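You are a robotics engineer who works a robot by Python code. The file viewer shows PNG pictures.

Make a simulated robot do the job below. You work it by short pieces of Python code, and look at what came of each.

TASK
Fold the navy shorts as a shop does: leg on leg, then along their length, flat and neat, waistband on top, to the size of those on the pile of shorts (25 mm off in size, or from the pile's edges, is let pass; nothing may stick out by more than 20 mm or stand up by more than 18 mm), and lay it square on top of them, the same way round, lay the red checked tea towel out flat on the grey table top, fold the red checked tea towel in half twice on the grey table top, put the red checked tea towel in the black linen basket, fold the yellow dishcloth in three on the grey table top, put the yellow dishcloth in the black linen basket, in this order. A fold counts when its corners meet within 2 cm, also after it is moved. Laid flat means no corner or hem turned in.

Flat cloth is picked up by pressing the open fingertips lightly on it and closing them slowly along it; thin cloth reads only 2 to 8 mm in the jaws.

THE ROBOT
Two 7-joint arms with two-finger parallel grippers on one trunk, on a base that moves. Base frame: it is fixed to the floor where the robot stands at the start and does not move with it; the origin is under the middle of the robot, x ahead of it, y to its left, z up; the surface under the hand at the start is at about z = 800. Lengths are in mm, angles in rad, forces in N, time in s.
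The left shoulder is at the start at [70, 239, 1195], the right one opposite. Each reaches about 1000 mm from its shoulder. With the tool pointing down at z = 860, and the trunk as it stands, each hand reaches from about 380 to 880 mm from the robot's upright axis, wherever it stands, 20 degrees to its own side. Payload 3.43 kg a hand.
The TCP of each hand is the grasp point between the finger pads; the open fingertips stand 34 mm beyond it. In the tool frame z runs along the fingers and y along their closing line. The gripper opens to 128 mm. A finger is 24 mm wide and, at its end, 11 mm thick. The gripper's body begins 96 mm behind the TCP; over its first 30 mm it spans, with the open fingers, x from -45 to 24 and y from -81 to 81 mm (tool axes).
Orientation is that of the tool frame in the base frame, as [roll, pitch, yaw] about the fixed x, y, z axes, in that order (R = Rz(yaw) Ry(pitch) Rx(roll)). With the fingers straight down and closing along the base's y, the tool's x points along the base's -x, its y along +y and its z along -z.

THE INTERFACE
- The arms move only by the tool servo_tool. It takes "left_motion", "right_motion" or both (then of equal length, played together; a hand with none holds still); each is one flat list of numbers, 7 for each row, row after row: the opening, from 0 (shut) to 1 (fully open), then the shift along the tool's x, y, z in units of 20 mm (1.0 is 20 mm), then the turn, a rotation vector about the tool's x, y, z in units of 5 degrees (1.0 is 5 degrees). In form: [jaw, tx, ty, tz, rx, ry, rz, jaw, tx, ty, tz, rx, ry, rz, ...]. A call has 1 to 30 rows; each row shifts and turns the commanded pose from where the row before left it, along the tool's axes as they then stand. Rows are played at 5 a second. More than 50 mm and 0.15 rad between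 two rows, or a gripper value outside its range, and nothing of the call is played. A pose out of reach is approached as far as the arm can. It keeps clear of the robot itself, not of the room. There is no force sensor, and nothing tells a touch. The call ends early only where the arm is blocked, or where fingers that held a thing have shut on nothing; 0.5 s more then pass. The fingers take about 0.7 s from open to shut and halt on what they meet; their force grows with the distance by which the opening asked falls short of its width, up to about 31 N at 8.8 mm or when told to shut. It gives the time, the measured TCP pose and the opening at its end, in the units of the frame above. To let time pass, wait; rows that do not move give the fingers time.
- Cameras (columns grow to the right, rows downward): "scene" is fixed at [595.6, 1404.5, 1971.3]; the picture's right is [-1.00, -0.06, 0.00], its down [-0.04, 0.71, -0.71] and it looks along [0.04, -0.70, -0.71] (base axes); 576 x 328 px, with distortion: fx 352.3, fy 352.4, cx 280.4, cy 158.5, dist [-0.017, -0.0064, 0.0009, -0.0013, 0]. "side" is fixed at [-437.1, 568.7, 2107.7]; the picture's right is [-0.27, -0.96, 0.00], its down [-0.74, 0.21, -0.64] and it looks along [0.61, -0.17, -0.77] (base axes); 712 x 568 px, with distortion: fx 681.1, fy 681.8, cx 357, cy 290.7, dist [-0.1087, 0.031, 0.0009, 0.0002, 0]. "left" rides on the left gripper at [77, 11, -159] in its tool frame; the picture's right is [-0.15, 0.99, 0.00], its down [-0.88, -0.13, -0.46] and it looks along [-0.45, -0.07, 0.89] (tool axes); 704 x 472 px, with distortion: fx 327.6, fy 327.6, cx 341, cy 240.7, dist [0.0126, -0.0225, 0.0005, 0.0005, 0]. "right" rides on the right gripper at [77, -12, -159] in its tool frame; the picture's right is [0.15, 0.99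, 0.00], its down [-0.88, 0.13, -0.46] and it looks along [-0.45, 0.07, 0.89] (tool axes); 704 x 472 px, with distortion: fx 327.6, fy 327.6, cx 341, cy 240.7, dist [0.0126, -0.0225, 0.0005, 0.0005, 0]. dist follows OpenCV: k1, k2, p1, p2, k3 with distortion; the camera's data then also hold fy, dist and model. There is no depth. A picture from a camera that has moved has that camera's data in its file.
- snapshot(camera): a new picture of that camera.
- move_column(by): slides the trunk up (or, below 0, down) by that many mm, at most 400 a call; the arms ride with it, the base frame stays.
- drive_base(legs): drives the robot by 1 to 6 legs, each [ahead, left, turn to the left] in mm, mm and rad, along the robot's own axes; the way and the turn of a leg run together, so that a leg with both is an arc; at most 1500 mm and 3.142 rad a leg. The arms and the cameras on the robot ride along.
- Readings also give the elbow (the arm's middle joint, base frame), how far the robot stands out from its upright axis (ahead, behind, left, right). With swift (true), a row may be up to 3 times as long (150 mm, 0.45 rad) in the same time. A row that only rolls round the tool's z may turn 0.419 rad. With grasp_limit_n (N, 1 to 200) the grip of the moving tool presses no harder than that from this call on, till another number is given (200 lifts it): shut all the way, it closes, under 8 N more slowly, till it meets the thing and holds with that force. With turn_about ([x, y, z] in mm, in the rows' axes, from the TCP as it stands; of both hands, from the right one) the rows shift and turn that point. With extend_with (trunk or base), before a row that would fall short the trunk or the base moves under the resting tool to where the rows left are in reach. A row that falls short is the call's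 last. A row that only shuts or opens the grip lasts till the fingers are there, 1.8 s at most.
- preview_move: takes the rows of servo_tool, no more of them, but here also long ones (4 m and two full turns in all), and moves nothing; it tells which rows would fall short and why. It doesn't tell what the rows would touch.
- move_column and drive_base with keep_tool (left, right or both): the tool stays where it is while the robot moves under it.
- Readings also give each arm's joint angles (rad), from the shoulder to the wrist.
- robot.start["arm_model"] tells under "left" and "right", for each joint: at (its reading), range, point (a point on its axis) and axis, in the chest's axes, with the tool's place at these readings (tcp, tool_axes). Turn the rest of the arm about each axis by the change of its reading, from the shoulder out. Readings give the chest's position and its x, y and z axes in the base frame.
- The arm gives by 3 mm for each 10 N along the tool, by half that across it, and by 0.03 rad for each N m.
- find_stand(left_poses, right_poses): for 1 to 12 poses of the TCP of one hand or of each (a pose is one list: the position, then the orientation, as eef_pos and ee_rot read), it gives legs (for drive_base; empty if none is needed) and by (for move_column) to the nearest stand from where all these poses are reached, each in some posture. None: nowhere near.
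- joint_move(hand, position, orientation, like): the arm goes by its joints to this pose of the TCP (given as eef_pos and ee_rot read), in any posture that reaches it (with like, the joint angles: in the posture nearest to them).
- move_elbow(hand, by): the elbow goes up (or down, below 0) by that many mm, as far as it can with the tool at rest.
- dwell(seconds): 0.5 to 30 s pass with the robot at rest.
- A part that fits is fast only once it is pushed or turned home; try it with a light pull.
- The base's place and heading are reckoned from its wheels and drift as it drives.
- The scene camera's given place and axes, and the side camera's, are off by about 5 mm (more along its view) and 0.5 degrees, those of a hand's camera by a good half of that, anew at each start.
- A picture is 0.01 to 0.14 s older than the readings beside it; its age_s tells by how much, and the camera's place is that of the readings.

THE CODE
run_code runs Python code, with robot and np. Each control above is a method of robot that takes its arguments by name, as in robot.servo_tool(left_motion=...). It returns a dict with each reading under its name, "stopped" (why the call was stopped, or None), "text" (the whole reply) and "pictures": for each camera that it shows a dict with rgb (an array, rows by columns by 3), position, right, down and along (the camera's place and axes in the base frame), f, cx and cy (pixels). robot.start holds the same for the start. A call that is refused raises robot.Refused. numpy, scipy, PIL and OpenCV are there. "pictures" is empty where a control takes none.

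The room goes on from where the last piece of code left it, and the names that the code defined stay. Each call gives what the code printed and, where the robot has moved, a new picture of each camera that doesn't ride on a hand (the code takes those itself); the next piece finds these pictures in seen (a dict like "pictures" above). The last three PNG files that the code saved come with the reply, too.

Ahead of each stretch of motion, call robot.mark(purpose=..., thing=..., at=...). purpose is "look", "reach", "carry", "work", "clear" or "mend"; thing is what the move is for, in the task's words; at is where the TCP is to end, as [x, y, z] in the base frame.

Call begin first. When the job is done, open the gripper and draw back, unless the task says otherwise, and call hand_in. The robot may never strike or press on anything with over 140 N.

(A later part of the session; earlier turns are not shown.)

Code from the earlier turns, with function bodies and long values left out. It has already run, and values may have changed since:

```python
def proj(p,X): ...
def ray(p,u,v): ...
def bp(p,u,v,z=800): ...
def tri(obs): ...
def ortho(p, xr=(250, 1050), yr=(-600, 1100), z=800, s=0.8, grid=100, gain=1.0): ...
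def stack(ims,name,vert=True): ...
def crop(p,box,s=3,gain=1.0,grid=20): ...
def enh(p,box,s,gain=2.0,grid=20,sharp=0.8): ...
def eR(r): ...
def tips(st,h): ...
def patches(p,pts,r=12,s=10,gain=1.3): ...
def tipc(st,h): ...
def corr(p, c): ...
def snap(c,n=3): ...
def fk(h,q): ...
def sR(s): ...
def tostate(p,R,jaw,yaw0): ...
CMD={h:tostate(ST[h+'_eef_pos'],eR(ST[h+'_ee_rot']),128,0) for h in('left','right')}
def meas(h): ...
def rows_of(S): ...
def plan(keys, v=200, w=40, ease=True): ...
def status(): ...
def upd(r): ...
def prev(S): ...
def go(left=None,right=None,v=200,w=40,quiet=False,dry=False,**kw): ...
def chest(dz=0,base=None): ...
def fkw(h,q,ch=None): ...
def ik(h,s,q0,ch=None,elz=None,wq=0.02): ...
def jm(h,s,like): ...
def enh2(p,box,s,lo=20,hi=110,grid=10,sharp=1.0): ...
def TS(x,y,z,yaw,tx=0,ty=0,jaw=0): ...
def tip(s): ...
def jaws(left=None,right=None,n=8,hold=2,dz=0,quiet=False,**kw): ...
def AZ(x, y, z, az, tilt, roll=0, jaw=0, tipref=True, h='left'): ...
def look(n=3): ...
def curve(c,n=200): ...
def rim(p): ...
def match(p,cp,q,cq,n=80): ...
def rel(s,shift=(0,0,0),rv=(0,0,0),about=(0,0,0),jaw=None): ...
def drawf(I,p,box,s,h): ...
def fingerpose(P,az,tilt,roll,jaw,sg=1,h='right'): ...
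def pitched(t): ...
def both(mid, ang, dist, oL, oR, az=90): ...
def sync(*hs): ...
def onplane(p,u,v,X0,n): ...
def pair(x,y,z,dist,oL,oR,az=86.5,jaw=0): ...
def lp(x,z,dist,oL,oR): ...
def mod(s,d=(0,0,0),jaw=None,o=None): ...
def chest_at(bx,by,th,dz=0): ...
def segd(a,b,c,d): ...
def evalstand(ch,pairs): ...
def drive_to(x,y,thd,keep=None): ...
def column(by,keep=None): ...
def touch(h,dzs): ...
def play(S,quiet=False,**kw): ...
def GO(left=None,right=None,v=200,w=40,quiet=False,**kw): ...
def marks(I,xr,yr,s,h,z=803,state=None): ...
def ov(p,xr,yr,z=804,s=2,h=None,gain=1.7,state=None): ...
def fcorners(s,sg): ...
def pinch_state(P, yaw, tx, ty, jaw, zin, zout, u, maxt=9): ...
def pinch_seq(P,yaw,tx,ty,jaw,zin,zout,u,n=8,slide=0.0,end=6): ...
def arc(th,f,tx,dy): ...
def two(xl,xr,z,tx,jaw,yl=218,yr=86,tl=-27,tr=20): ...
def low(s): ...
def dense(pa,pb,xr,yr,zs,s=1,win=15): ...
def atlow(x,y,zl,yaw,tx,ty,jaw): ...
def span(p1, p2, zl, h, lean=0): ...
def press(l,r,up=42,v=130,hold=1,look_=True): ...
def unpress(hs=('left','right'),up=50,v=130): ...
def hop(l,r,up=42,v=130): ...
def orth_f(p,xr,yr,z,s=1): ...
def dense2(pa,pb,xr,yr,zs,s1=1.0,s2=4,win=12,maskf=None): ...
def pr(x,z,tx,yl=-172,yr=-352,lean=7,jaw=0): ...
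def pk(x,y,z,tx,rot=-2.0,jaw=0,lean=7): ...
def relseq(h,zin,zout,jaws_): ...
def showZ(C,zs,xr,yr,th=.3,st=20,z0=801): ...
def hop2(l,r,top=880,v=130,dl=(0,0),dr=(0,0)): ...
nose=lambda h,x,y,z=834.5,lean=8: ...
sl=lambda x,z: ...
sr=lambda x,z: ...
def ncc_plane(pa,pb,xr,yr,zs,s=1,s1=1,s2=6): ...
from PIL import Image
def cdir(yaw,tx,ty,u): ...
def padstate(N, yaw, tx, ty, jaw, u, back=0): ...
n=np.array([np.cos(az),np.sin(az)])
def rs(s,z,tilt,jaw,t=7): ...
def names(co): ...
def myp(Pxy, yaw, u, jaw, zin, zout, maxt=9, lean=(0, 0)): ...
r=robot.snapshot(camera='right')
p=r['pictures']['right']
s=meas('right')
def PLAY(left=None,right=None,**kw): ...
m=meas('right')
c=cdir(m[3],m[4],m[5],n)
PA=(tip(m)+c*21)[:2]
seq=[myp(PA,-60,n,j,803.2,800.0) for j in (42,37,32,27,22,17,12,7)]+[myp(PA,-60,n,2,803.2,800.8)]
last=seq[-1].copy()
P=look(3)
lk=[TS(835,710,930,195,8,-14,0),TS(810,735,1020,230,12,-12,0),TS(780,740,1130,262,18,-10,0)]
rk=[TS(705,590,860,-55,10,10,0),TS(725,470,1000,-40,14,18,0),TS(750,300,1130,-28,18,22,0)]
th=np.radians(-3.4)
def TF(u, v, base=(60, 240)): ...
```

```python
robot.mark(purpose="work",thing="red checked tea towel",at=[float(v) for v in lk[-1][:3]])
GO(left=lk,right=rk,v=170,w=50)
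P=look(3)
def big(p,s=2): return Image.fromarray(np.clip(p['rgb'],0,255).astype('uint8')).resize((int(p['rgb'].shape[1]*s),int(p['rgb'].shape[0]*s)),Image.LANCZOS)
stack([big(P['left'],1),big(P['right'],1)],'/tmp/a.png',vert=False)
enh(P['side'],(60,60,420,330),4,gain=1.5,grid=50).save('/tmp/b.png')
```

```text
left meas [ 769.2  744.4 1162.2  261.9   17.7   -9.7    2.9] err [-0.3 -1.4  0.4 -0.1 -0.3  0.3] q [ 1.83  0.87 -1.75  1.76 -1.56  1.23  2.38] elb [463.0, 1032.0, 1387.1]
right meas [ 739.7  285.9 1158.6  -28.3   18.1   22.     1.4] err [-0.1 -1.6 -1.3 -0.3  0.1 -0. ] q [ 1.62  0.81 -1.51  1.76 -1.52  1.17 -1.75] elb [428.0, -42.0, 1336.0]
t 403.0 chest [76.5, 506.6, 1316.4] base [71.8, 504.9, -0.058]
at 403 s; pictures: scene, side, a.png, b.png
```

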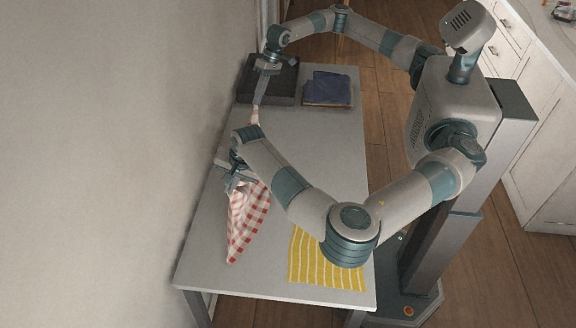

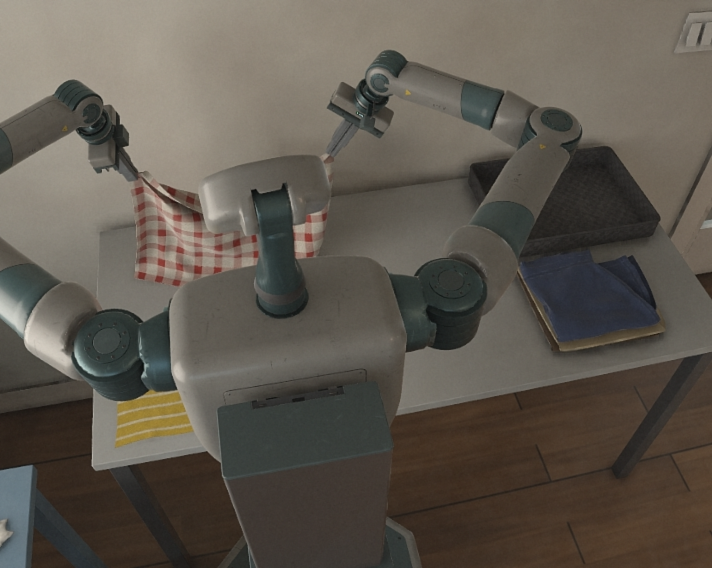

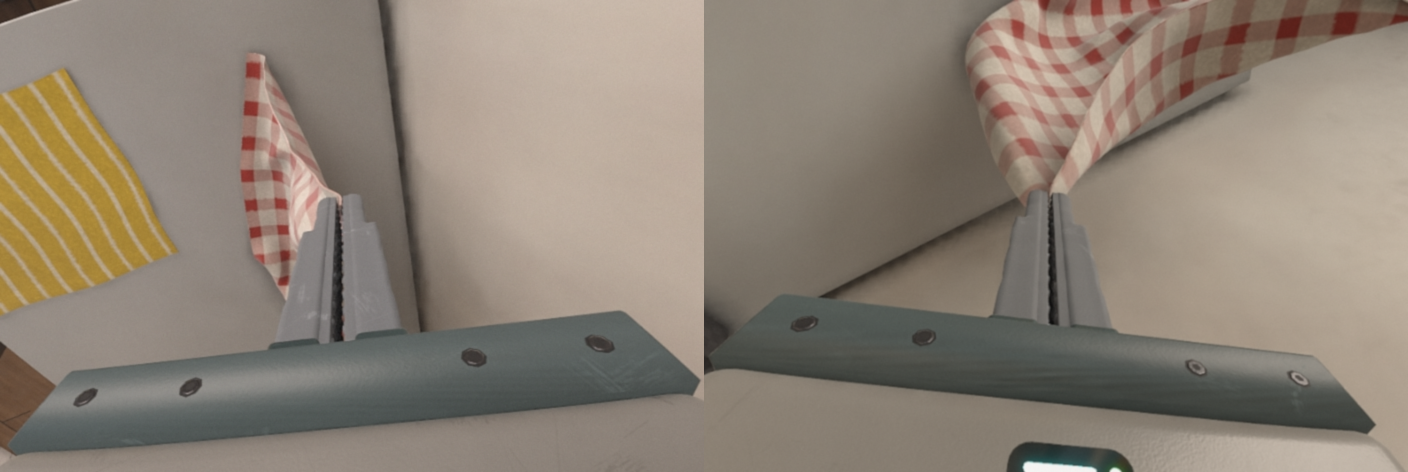

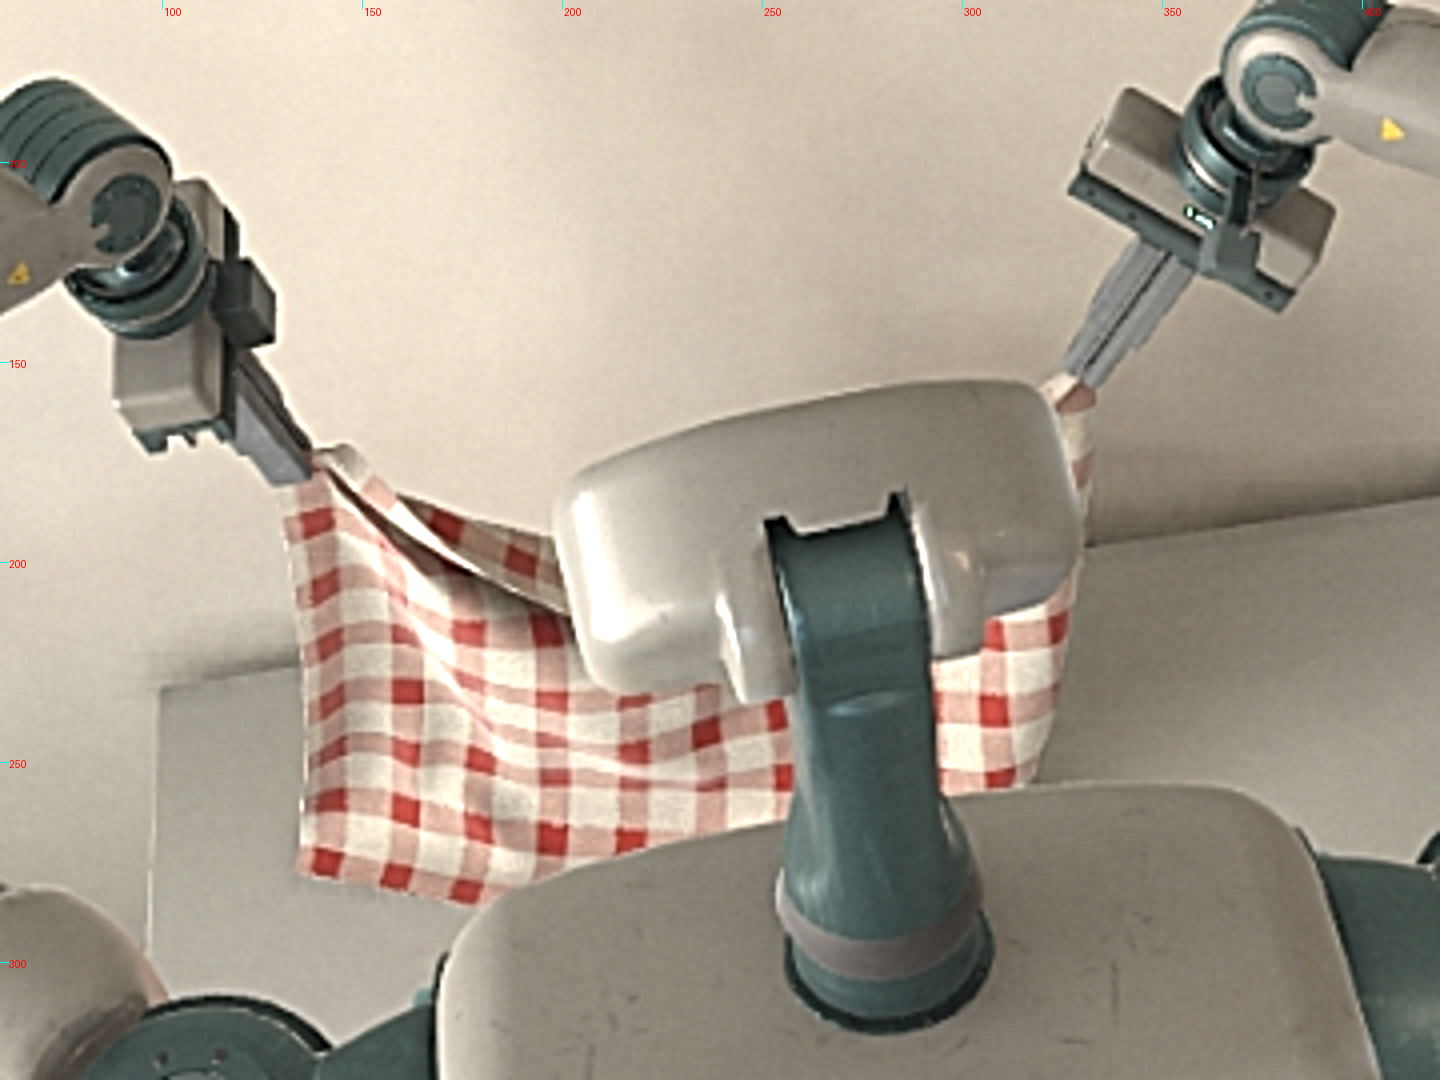

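```python
a=ortho(P['scene'],(620,920),(150,880),802,1.6,100,1.6); b=ortho(P['side'],(620,920),(150,880),802,1.6,100,1.6); c=ortho(P['left'],(620,920),(150,880),802,1.6,100,1.6)
stack([a,b,c],'/tmp/a.png')
big(P['right'],2).save('/tmp/b.png')
```

```text
at 403 s; pictures: a.png, b.png
```

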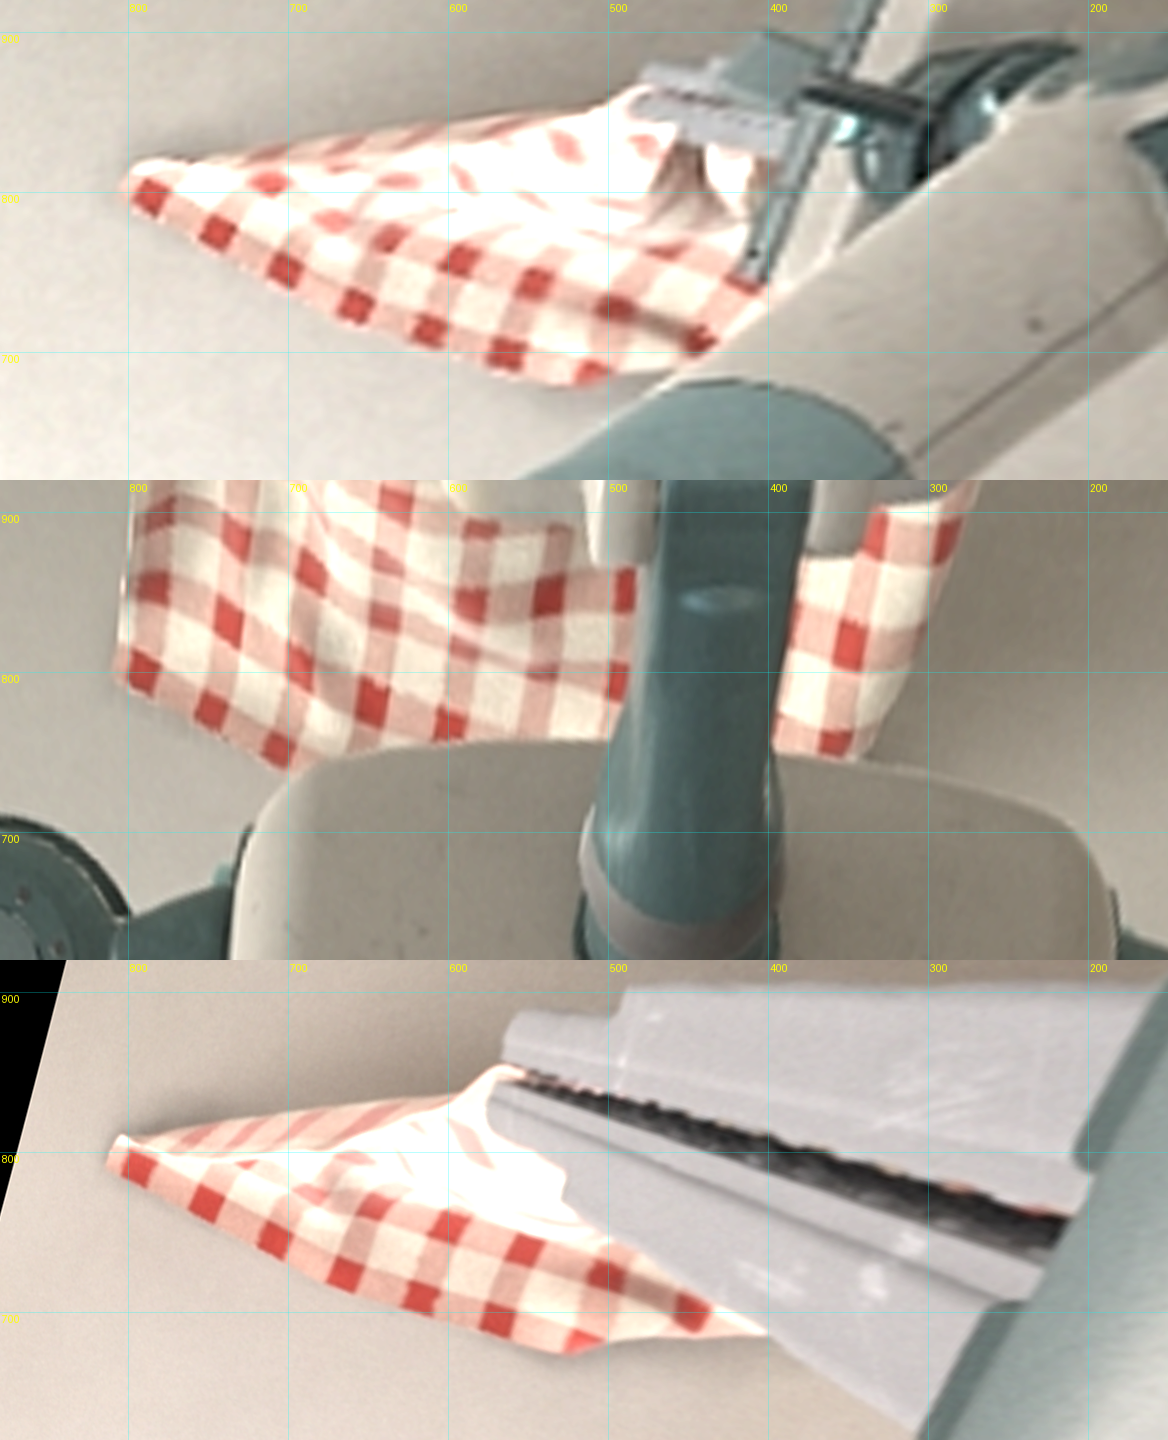

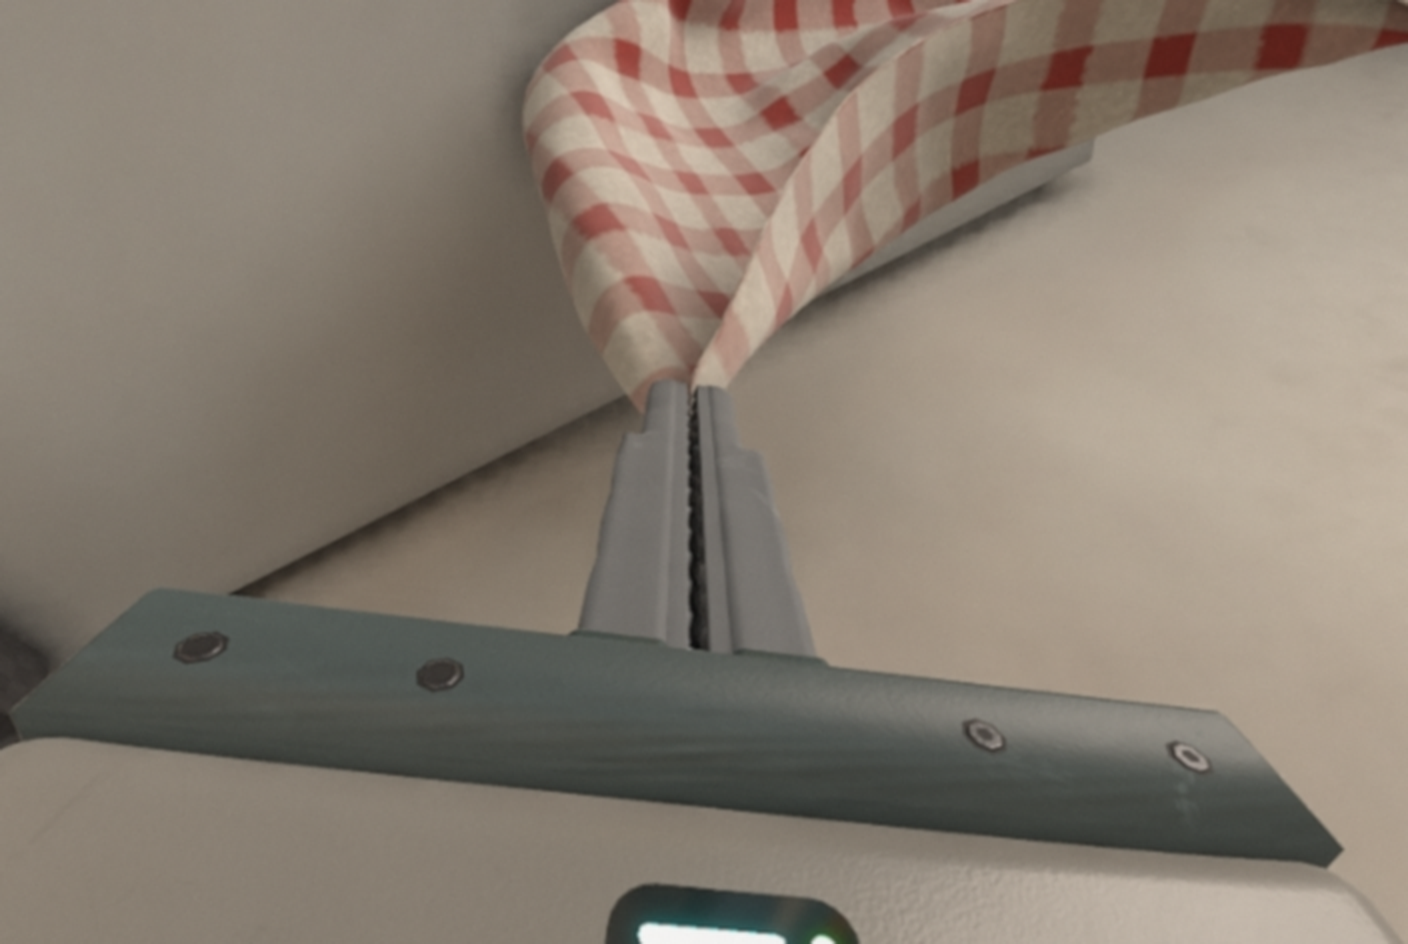

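```python
b0=(71.8,504.9)
lk=[TS(*TF(700,250,b0),1205,264,22,-14,0)]; rk=[TS(*TF(700,-252,b0),1205,-26,22,24,0)]
robot.mark(purpose="carry",thing="red checked tea towel",at=[float(v) for v in TS(*TF(700,250,(60,255)),1205,264,22,-14,0)[:3]])
GO(left=lk,right=rk,v=120,w=40,quiet=True)
drive_to(60,255,-3.4)
P=look(3)
stack([big(P['left'],1),big(P['right'],1)],'/tmp/a.png',vert=False)
enh(P['side'],(160,40,520,330),4,gain=1.5,grid=50).save('/tmp/b.png')
```

```text
left meas [ 758.9  467.  1235.9  263.9   21.8  -13.9    2.9] err [0. 0. 0. 0. 0. 0.] q [ 1.89  0.86 -1.67  1.76 -1.52  1.25  2.44] elb [447.0, 778.0, 1409.0]
right meas [ 729.5  -56.1 1231.1  -26.2   22.1   24.2    1.4] err [0. 0. 0. 0. 0. 0.] q [ 1.68  0.96 -1.41  1.69 -1.4   1.24 -1.99] elb [366.0, -333.0, 1350.0]
t 407.3 chest [62.7, 253.7, 1316.4] base [56.3, 257.7, -0.057]
at 408 s; pictures: scene, side, a.png, b.png
```

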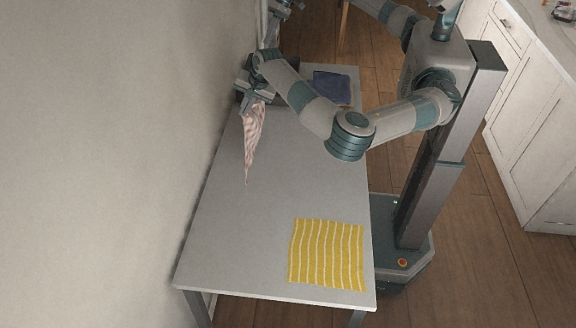

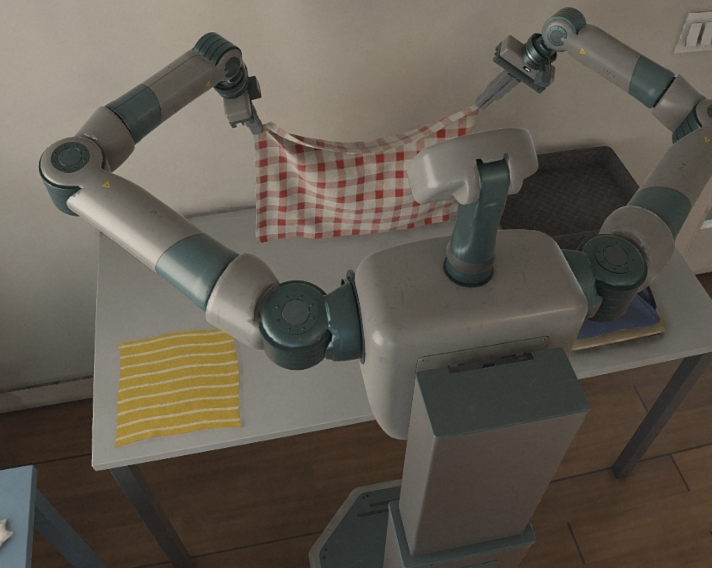

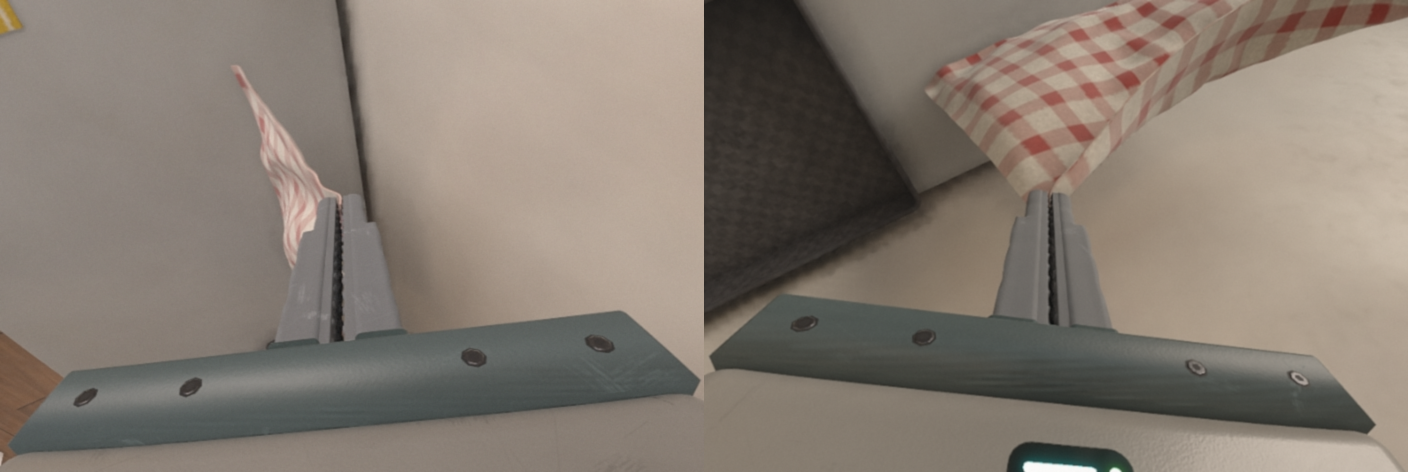

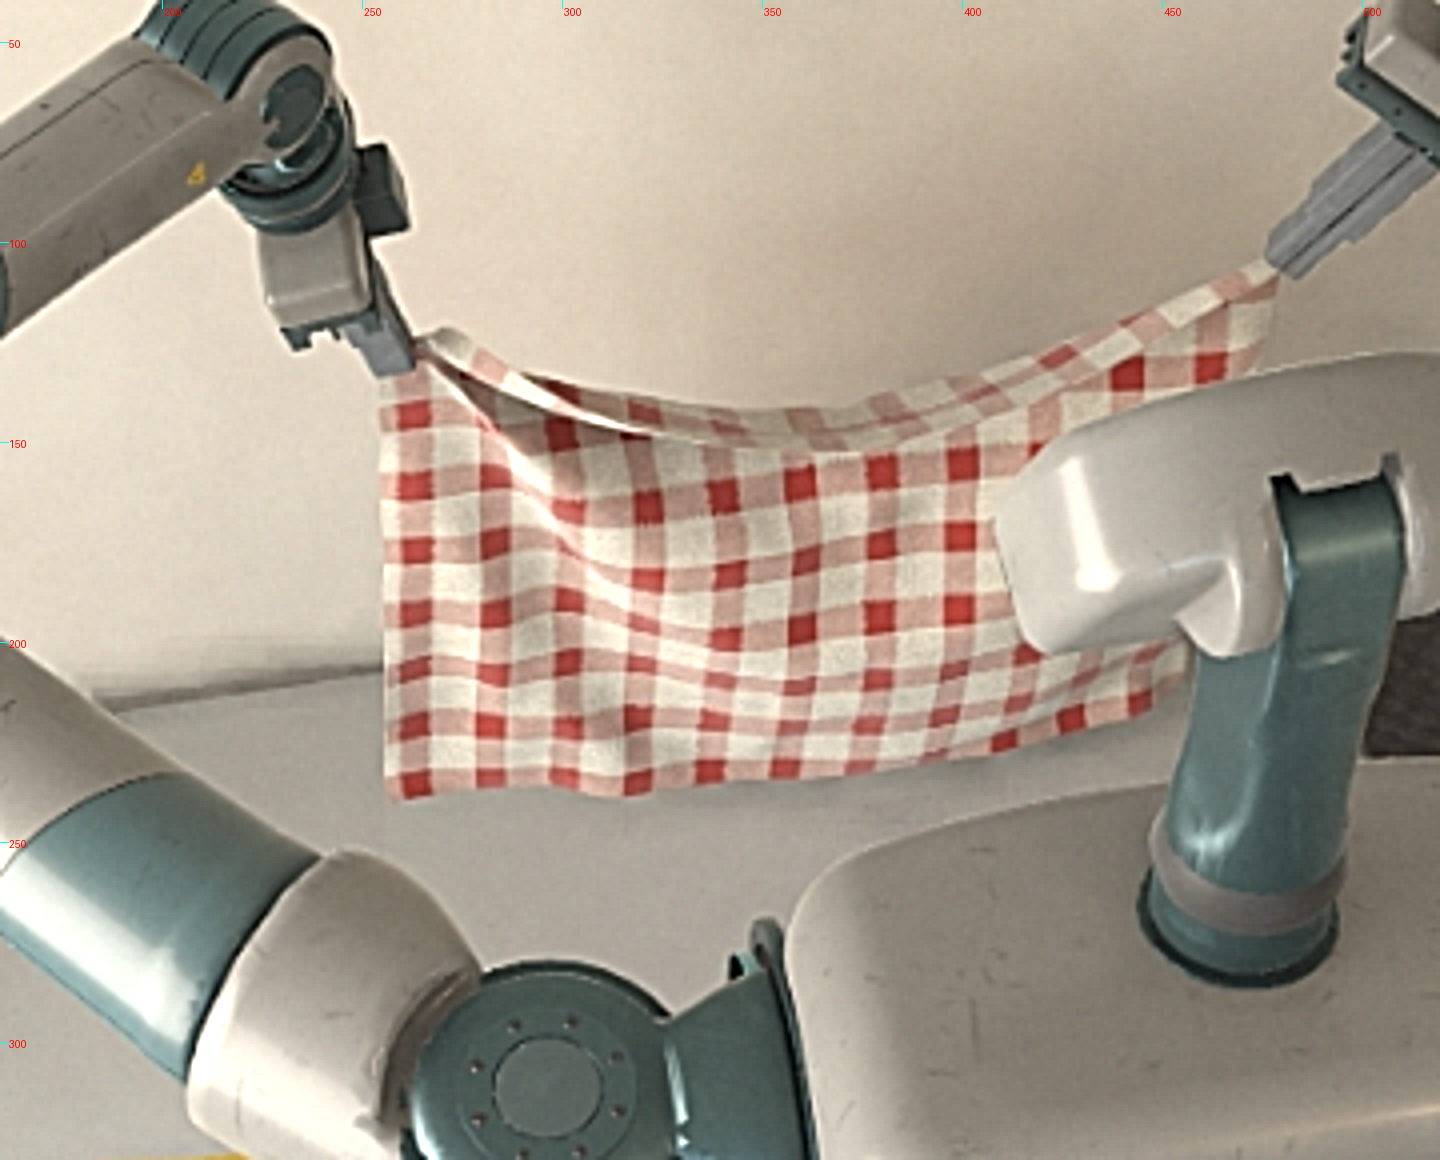

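```python
b1=(56.3,257.7)
robot.mark(purpose="work",thing="red checked tea towel",at=[float(v) for v in TS(*TF(400,262,b1),806,264,22,-14,0)[:3]])
GO(left=[TS(*TF(775,262,b1),1200,264,24,-14,0)],right=[TS(*TF(775,-262,b1),1200,-26,24,24,0)],v=90,w=40)
P=look(3)
stack([big(P['left'],1),big(P['right'],1)],'/tmp/a.png',vert=False)
enh(P['side'],(160,20,520,290),4,gain=1.5,grid=50).save('/tmp/b.png')
```

```text
left meas [ 831.8  483.6 1229.7  264.1   23.9  -14.1    2.9] err [ 0.   2.3 -0.4  0.1 -0.1 -0.1] q [ 1.83  0.78 -1.65  1.51 -1.52  1.21  2.26] elb [472.0, 753.0, 1398.0]
right meas [ 801.4  -60.8 1228.4  -26.2   24.    23.9    1.4] err [ 0.4  2.4  0.2 -0.2 -0.  -0.1] q [ 1.65  0.83 -1.39  1.44 -1.42  1.23 -2.13] elb [408.0, -299.0, 1347.0]
t 409.3 chest [63.3, 255.4, 1316.4] base [56.3, 257.8, -0.057]
at 409 s; pictures: scene, side, a.png, b.png
```

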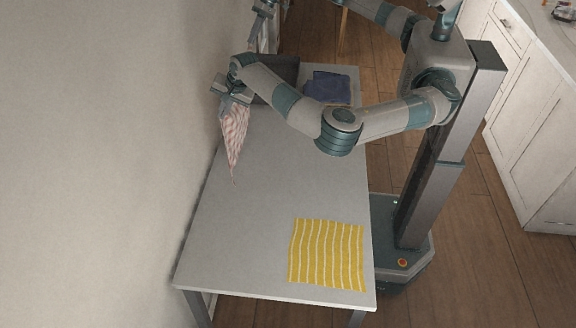

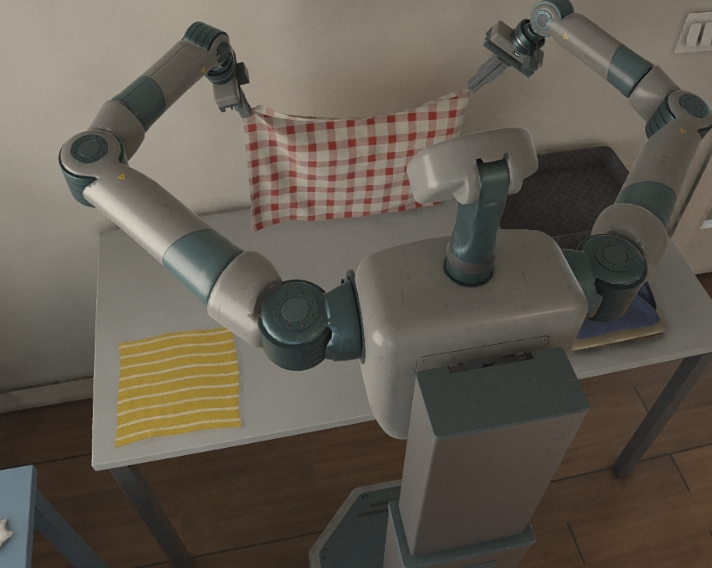

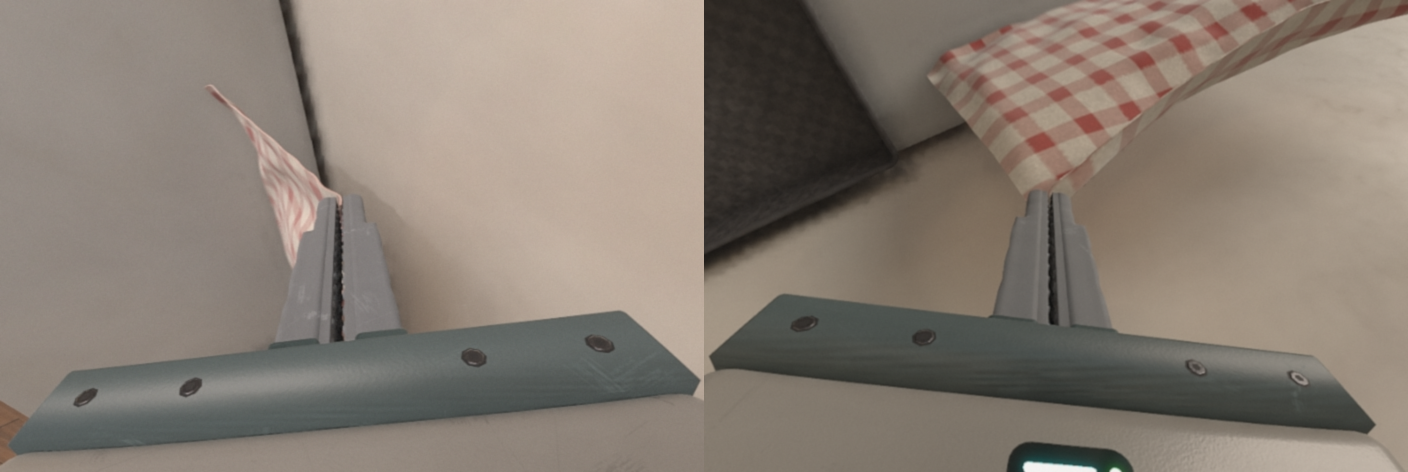

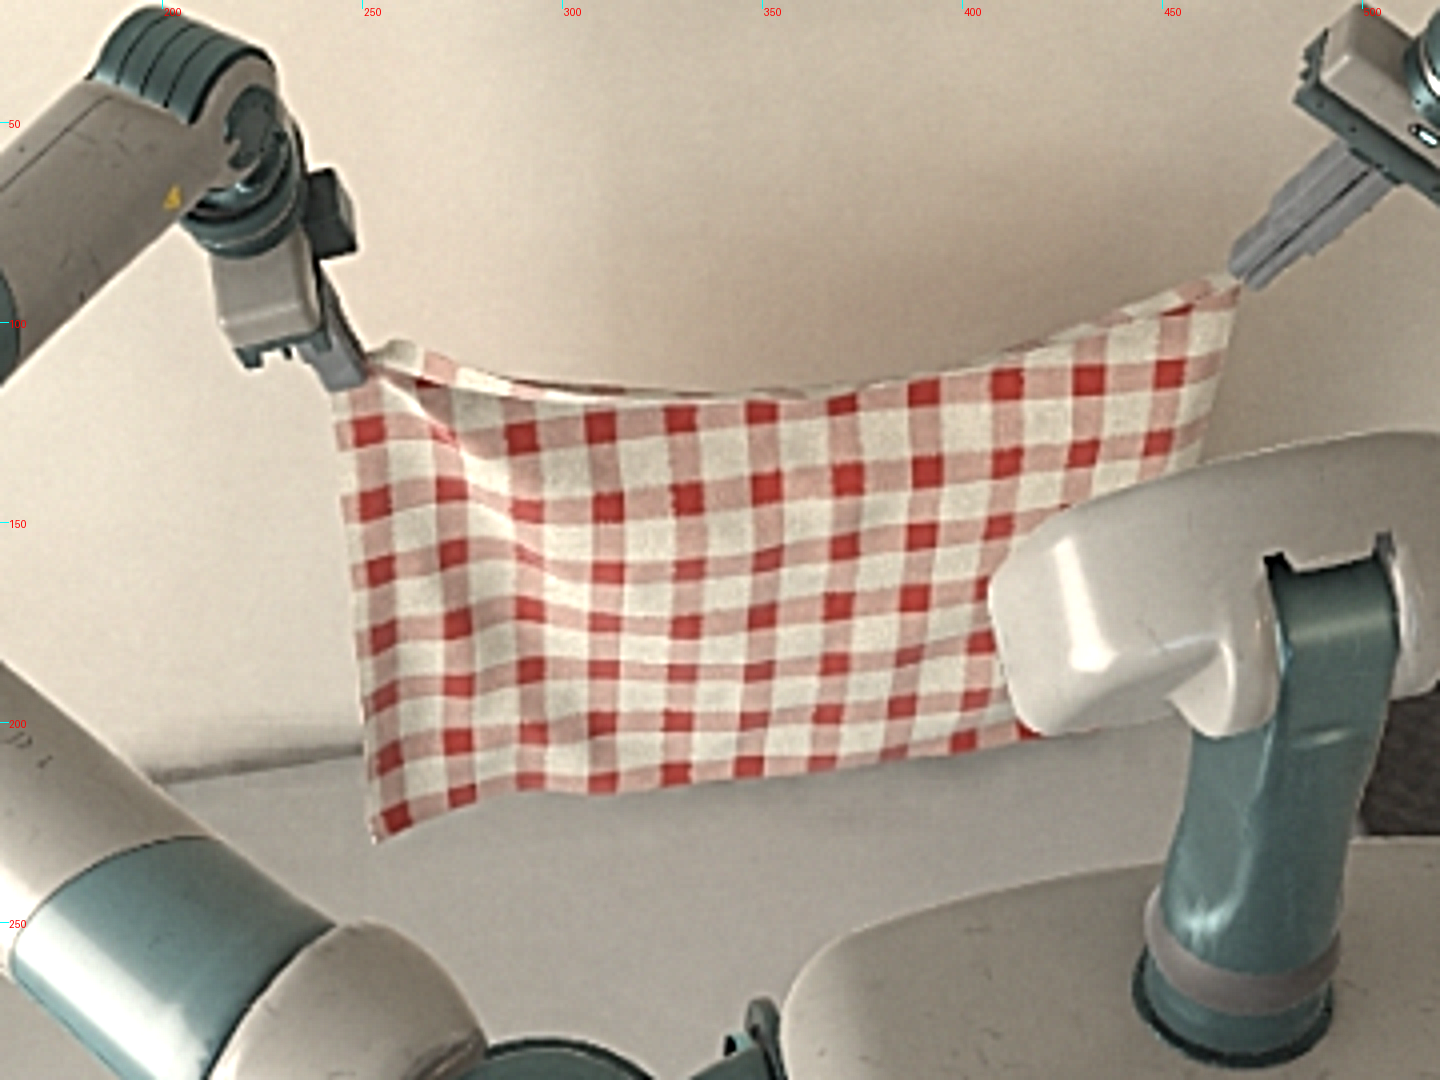

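```python
print(tri([(P['left'],207,87),(P['side'],253,229.5),(P['scene'],232.5,183)]))
stack([enh(P['scene'],(200,90,280,200),7,gain=1.5,grid=20),enh(P['right'],(200,0,460,200),3.85,gain=1.5,grid=20)],'/tmp/a.png',vert=False)
```

```text
(array([826.48, 491.53, 867.82]), [array([4.6, 5.5]), array([-1.3, -2.2]), array([1.6, 2. ])])
at 409 s; pictures: a.png
```

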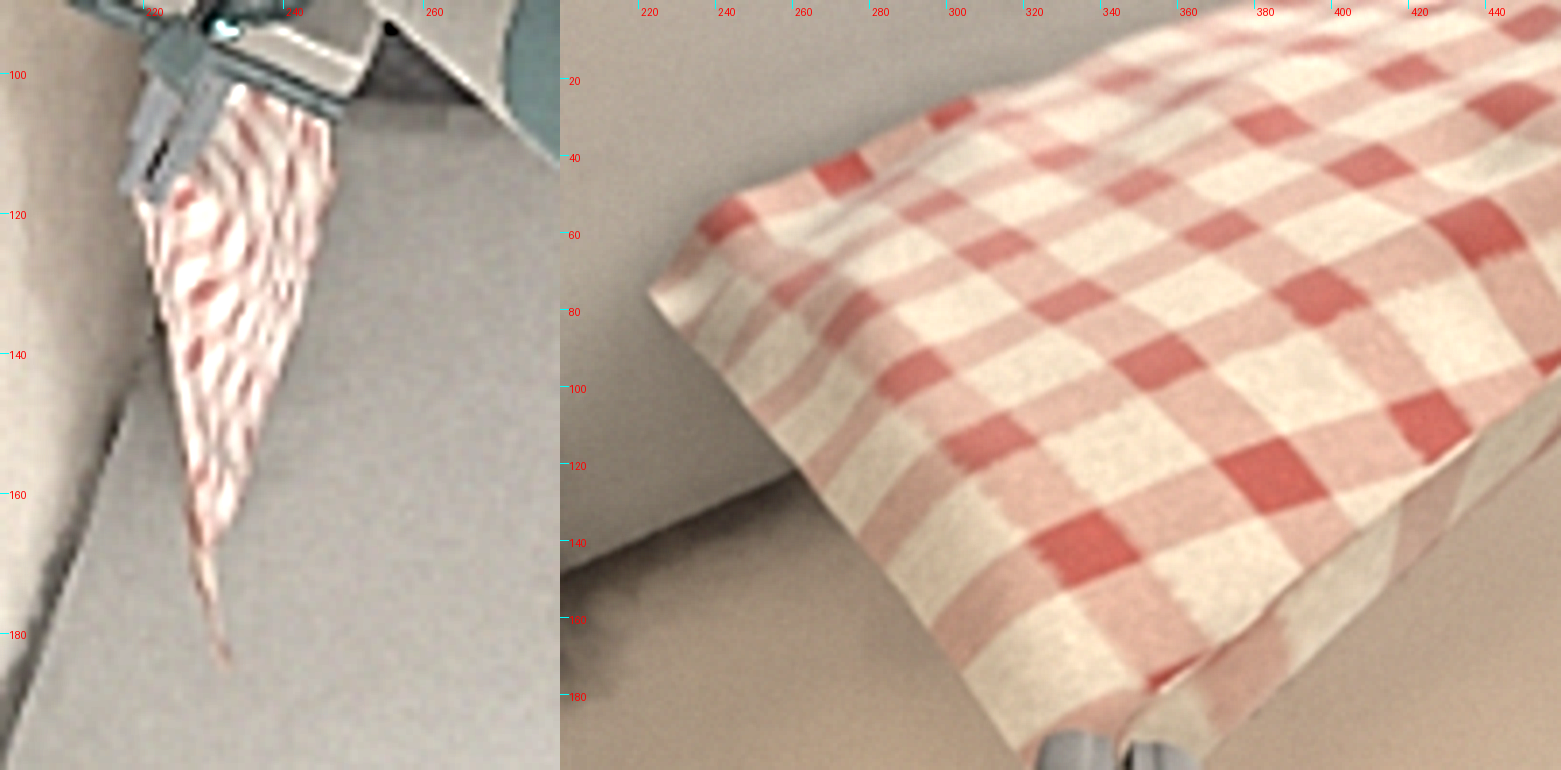

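```python
def LR(u,z,tx,hv=267,du=0,dzl=0,ly=(-14,24),yl=264,yr=-26):
    return TS(*TF(u+du,hv,b1),z+dzl,yl,tx,ly[0],0),TS(*TF(u,-hv,b1),z,yr,tx,ly[1],0)
path=[LR(835,1205,26,dzl=-12),LR(750,1160,25,dzl=-18),LR(660,1110,24,du=3,dzl=-18),LR(500,955,19,du=8,dzl=-12),LR(385,845,14,du=14,dzl=-6),LR(345,812,12,du=18,dzl=-2)]
for dz in (120,190,255):
    r=evalstand(chest_at(56.3,257.7,-3.3,dz),path); print(dz,r[0],r[1]); print([np.round(q[1],2).tolist() for q in r[2][-2:]])
go(left=[p[0] for p in path],right=[p[1] for p in path],dry=True)
print(low(path[-1][0]),low(path[-1][1]))
print(robot.start['arm_model']['left'] if False else [np.round(j['range'],2).tolist() for j in robot.start['arm_model']['left']['joints']] if 'joints' in robot.start['arm_model']['left'] else robot.start['arm_model']['left'].keys())
```

```text
120 0.0015027155886795367 478.90084442949325
[[0.49, 1.19, -1.27, 2.39, -2.49, 1.07, 2.79], [1.03, 1.3, -1.94, 2.33, -2.45, 0.62, -1.43]]
190 0.0014914297796503628 478.9008443627758
[[0.23, 1.09, -1.07, 2.22, -2.56, 1.02, 2.66], [0.91, 1.2, -1.96, 2.17, -2.6, 0.52, -1.34]]
255 0.0017485102200992233 478.9008442451674
[[-0.03, 0.92, -0.78, 2.05, -2.58, 1.01, 2.41], [0.78, 1.11, -1.92, 1.99, -2.7, 0.43, -1.29]]
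preview 19 rows: every row is in reach
804.5194608157838 806.3044974800843
dict_keys(['at', 'range', 'point', 'axis', 'slides', 'tcp', 'tool_axes'])
at 412 s; pictures: scene, side
```

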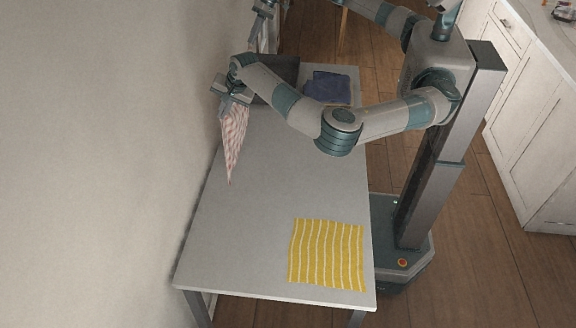

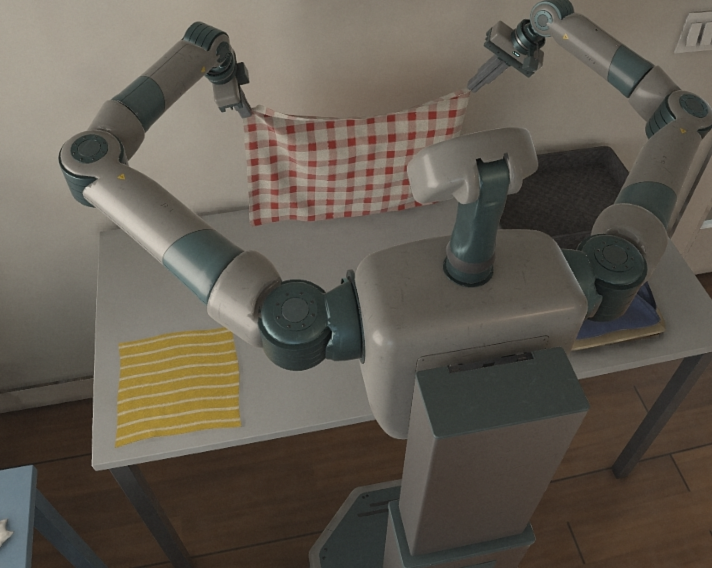

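```python
GO(left=[path[0][0]],right=[path[0][1]],v=70,w=40,quiet=True)
GO(left=[p[0] for p in path[1:5]],right=[p[1] for p in path[1:5]],v=170,w=40)
P=look(3)
stack([big(P['left'],1),big(P['right'],1)],'/tmp/a.png',vert=False)
stack([ortho(P['scene'],(300,950),(-150,650),802,1.3,100,1.4),ortho(P['side'],(300,950),(-150,650),802,1.3,100,1.4)],'/tmp/b.png',vert=False)
```

```text
left meas [462.3 510.2 870.8 264.4  14.  -14.2   2.9] err [ 0.   1.5 -0.2  0.4  0.  -0.2] q [ 0.95  1.21 -1.68  2.39 -2.46  1.    2.91] elb [308.0, 872.0, 1208.0]
right meas [416.9 -43.1 875.1 -25.8  14.   23.9   1.4] err [ 0.1  2.3  0.   0.2 -0.  -0.1] q [ 0.99  1.31 -1.76  2.34 -2.3   0.69 -1.53] elb [205.0, -399.0, 1235.0]
t 418.8 chest [60.6, 255.6, 1316.0] base [56.3, 257.8, -0.057]
at 419 s; pictures: scene, side, a.png
```

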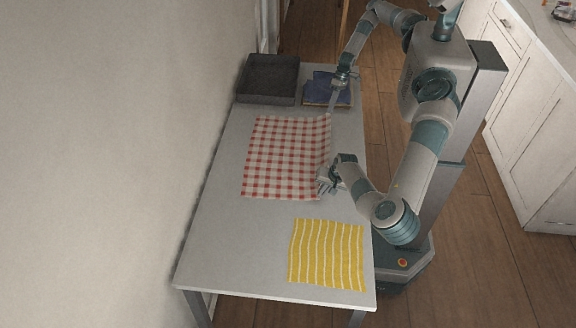

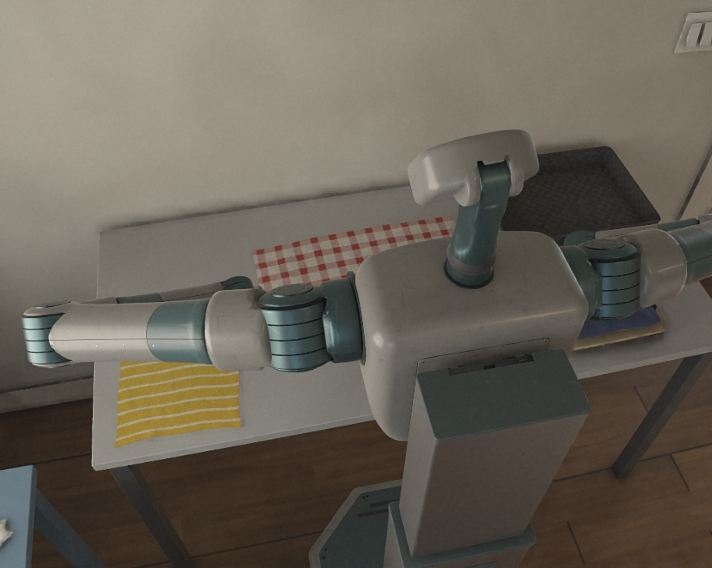

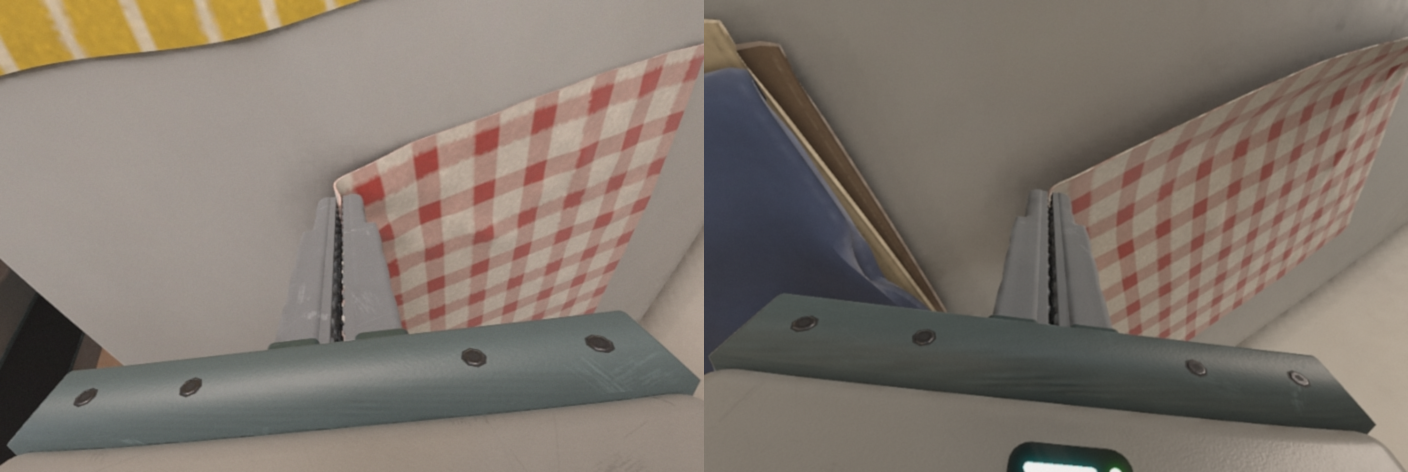

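```python
ortho(P['scene'],(330,880),(-120,620),802,1.8,100,1.4).save('/tmp/b.png')
enh(P['scene'],(300,95,380,215),9,gain=1.4,grid=20).save('/tmp/c.png')
```

```text
at 419 s; pictures: b.png, c.png
```

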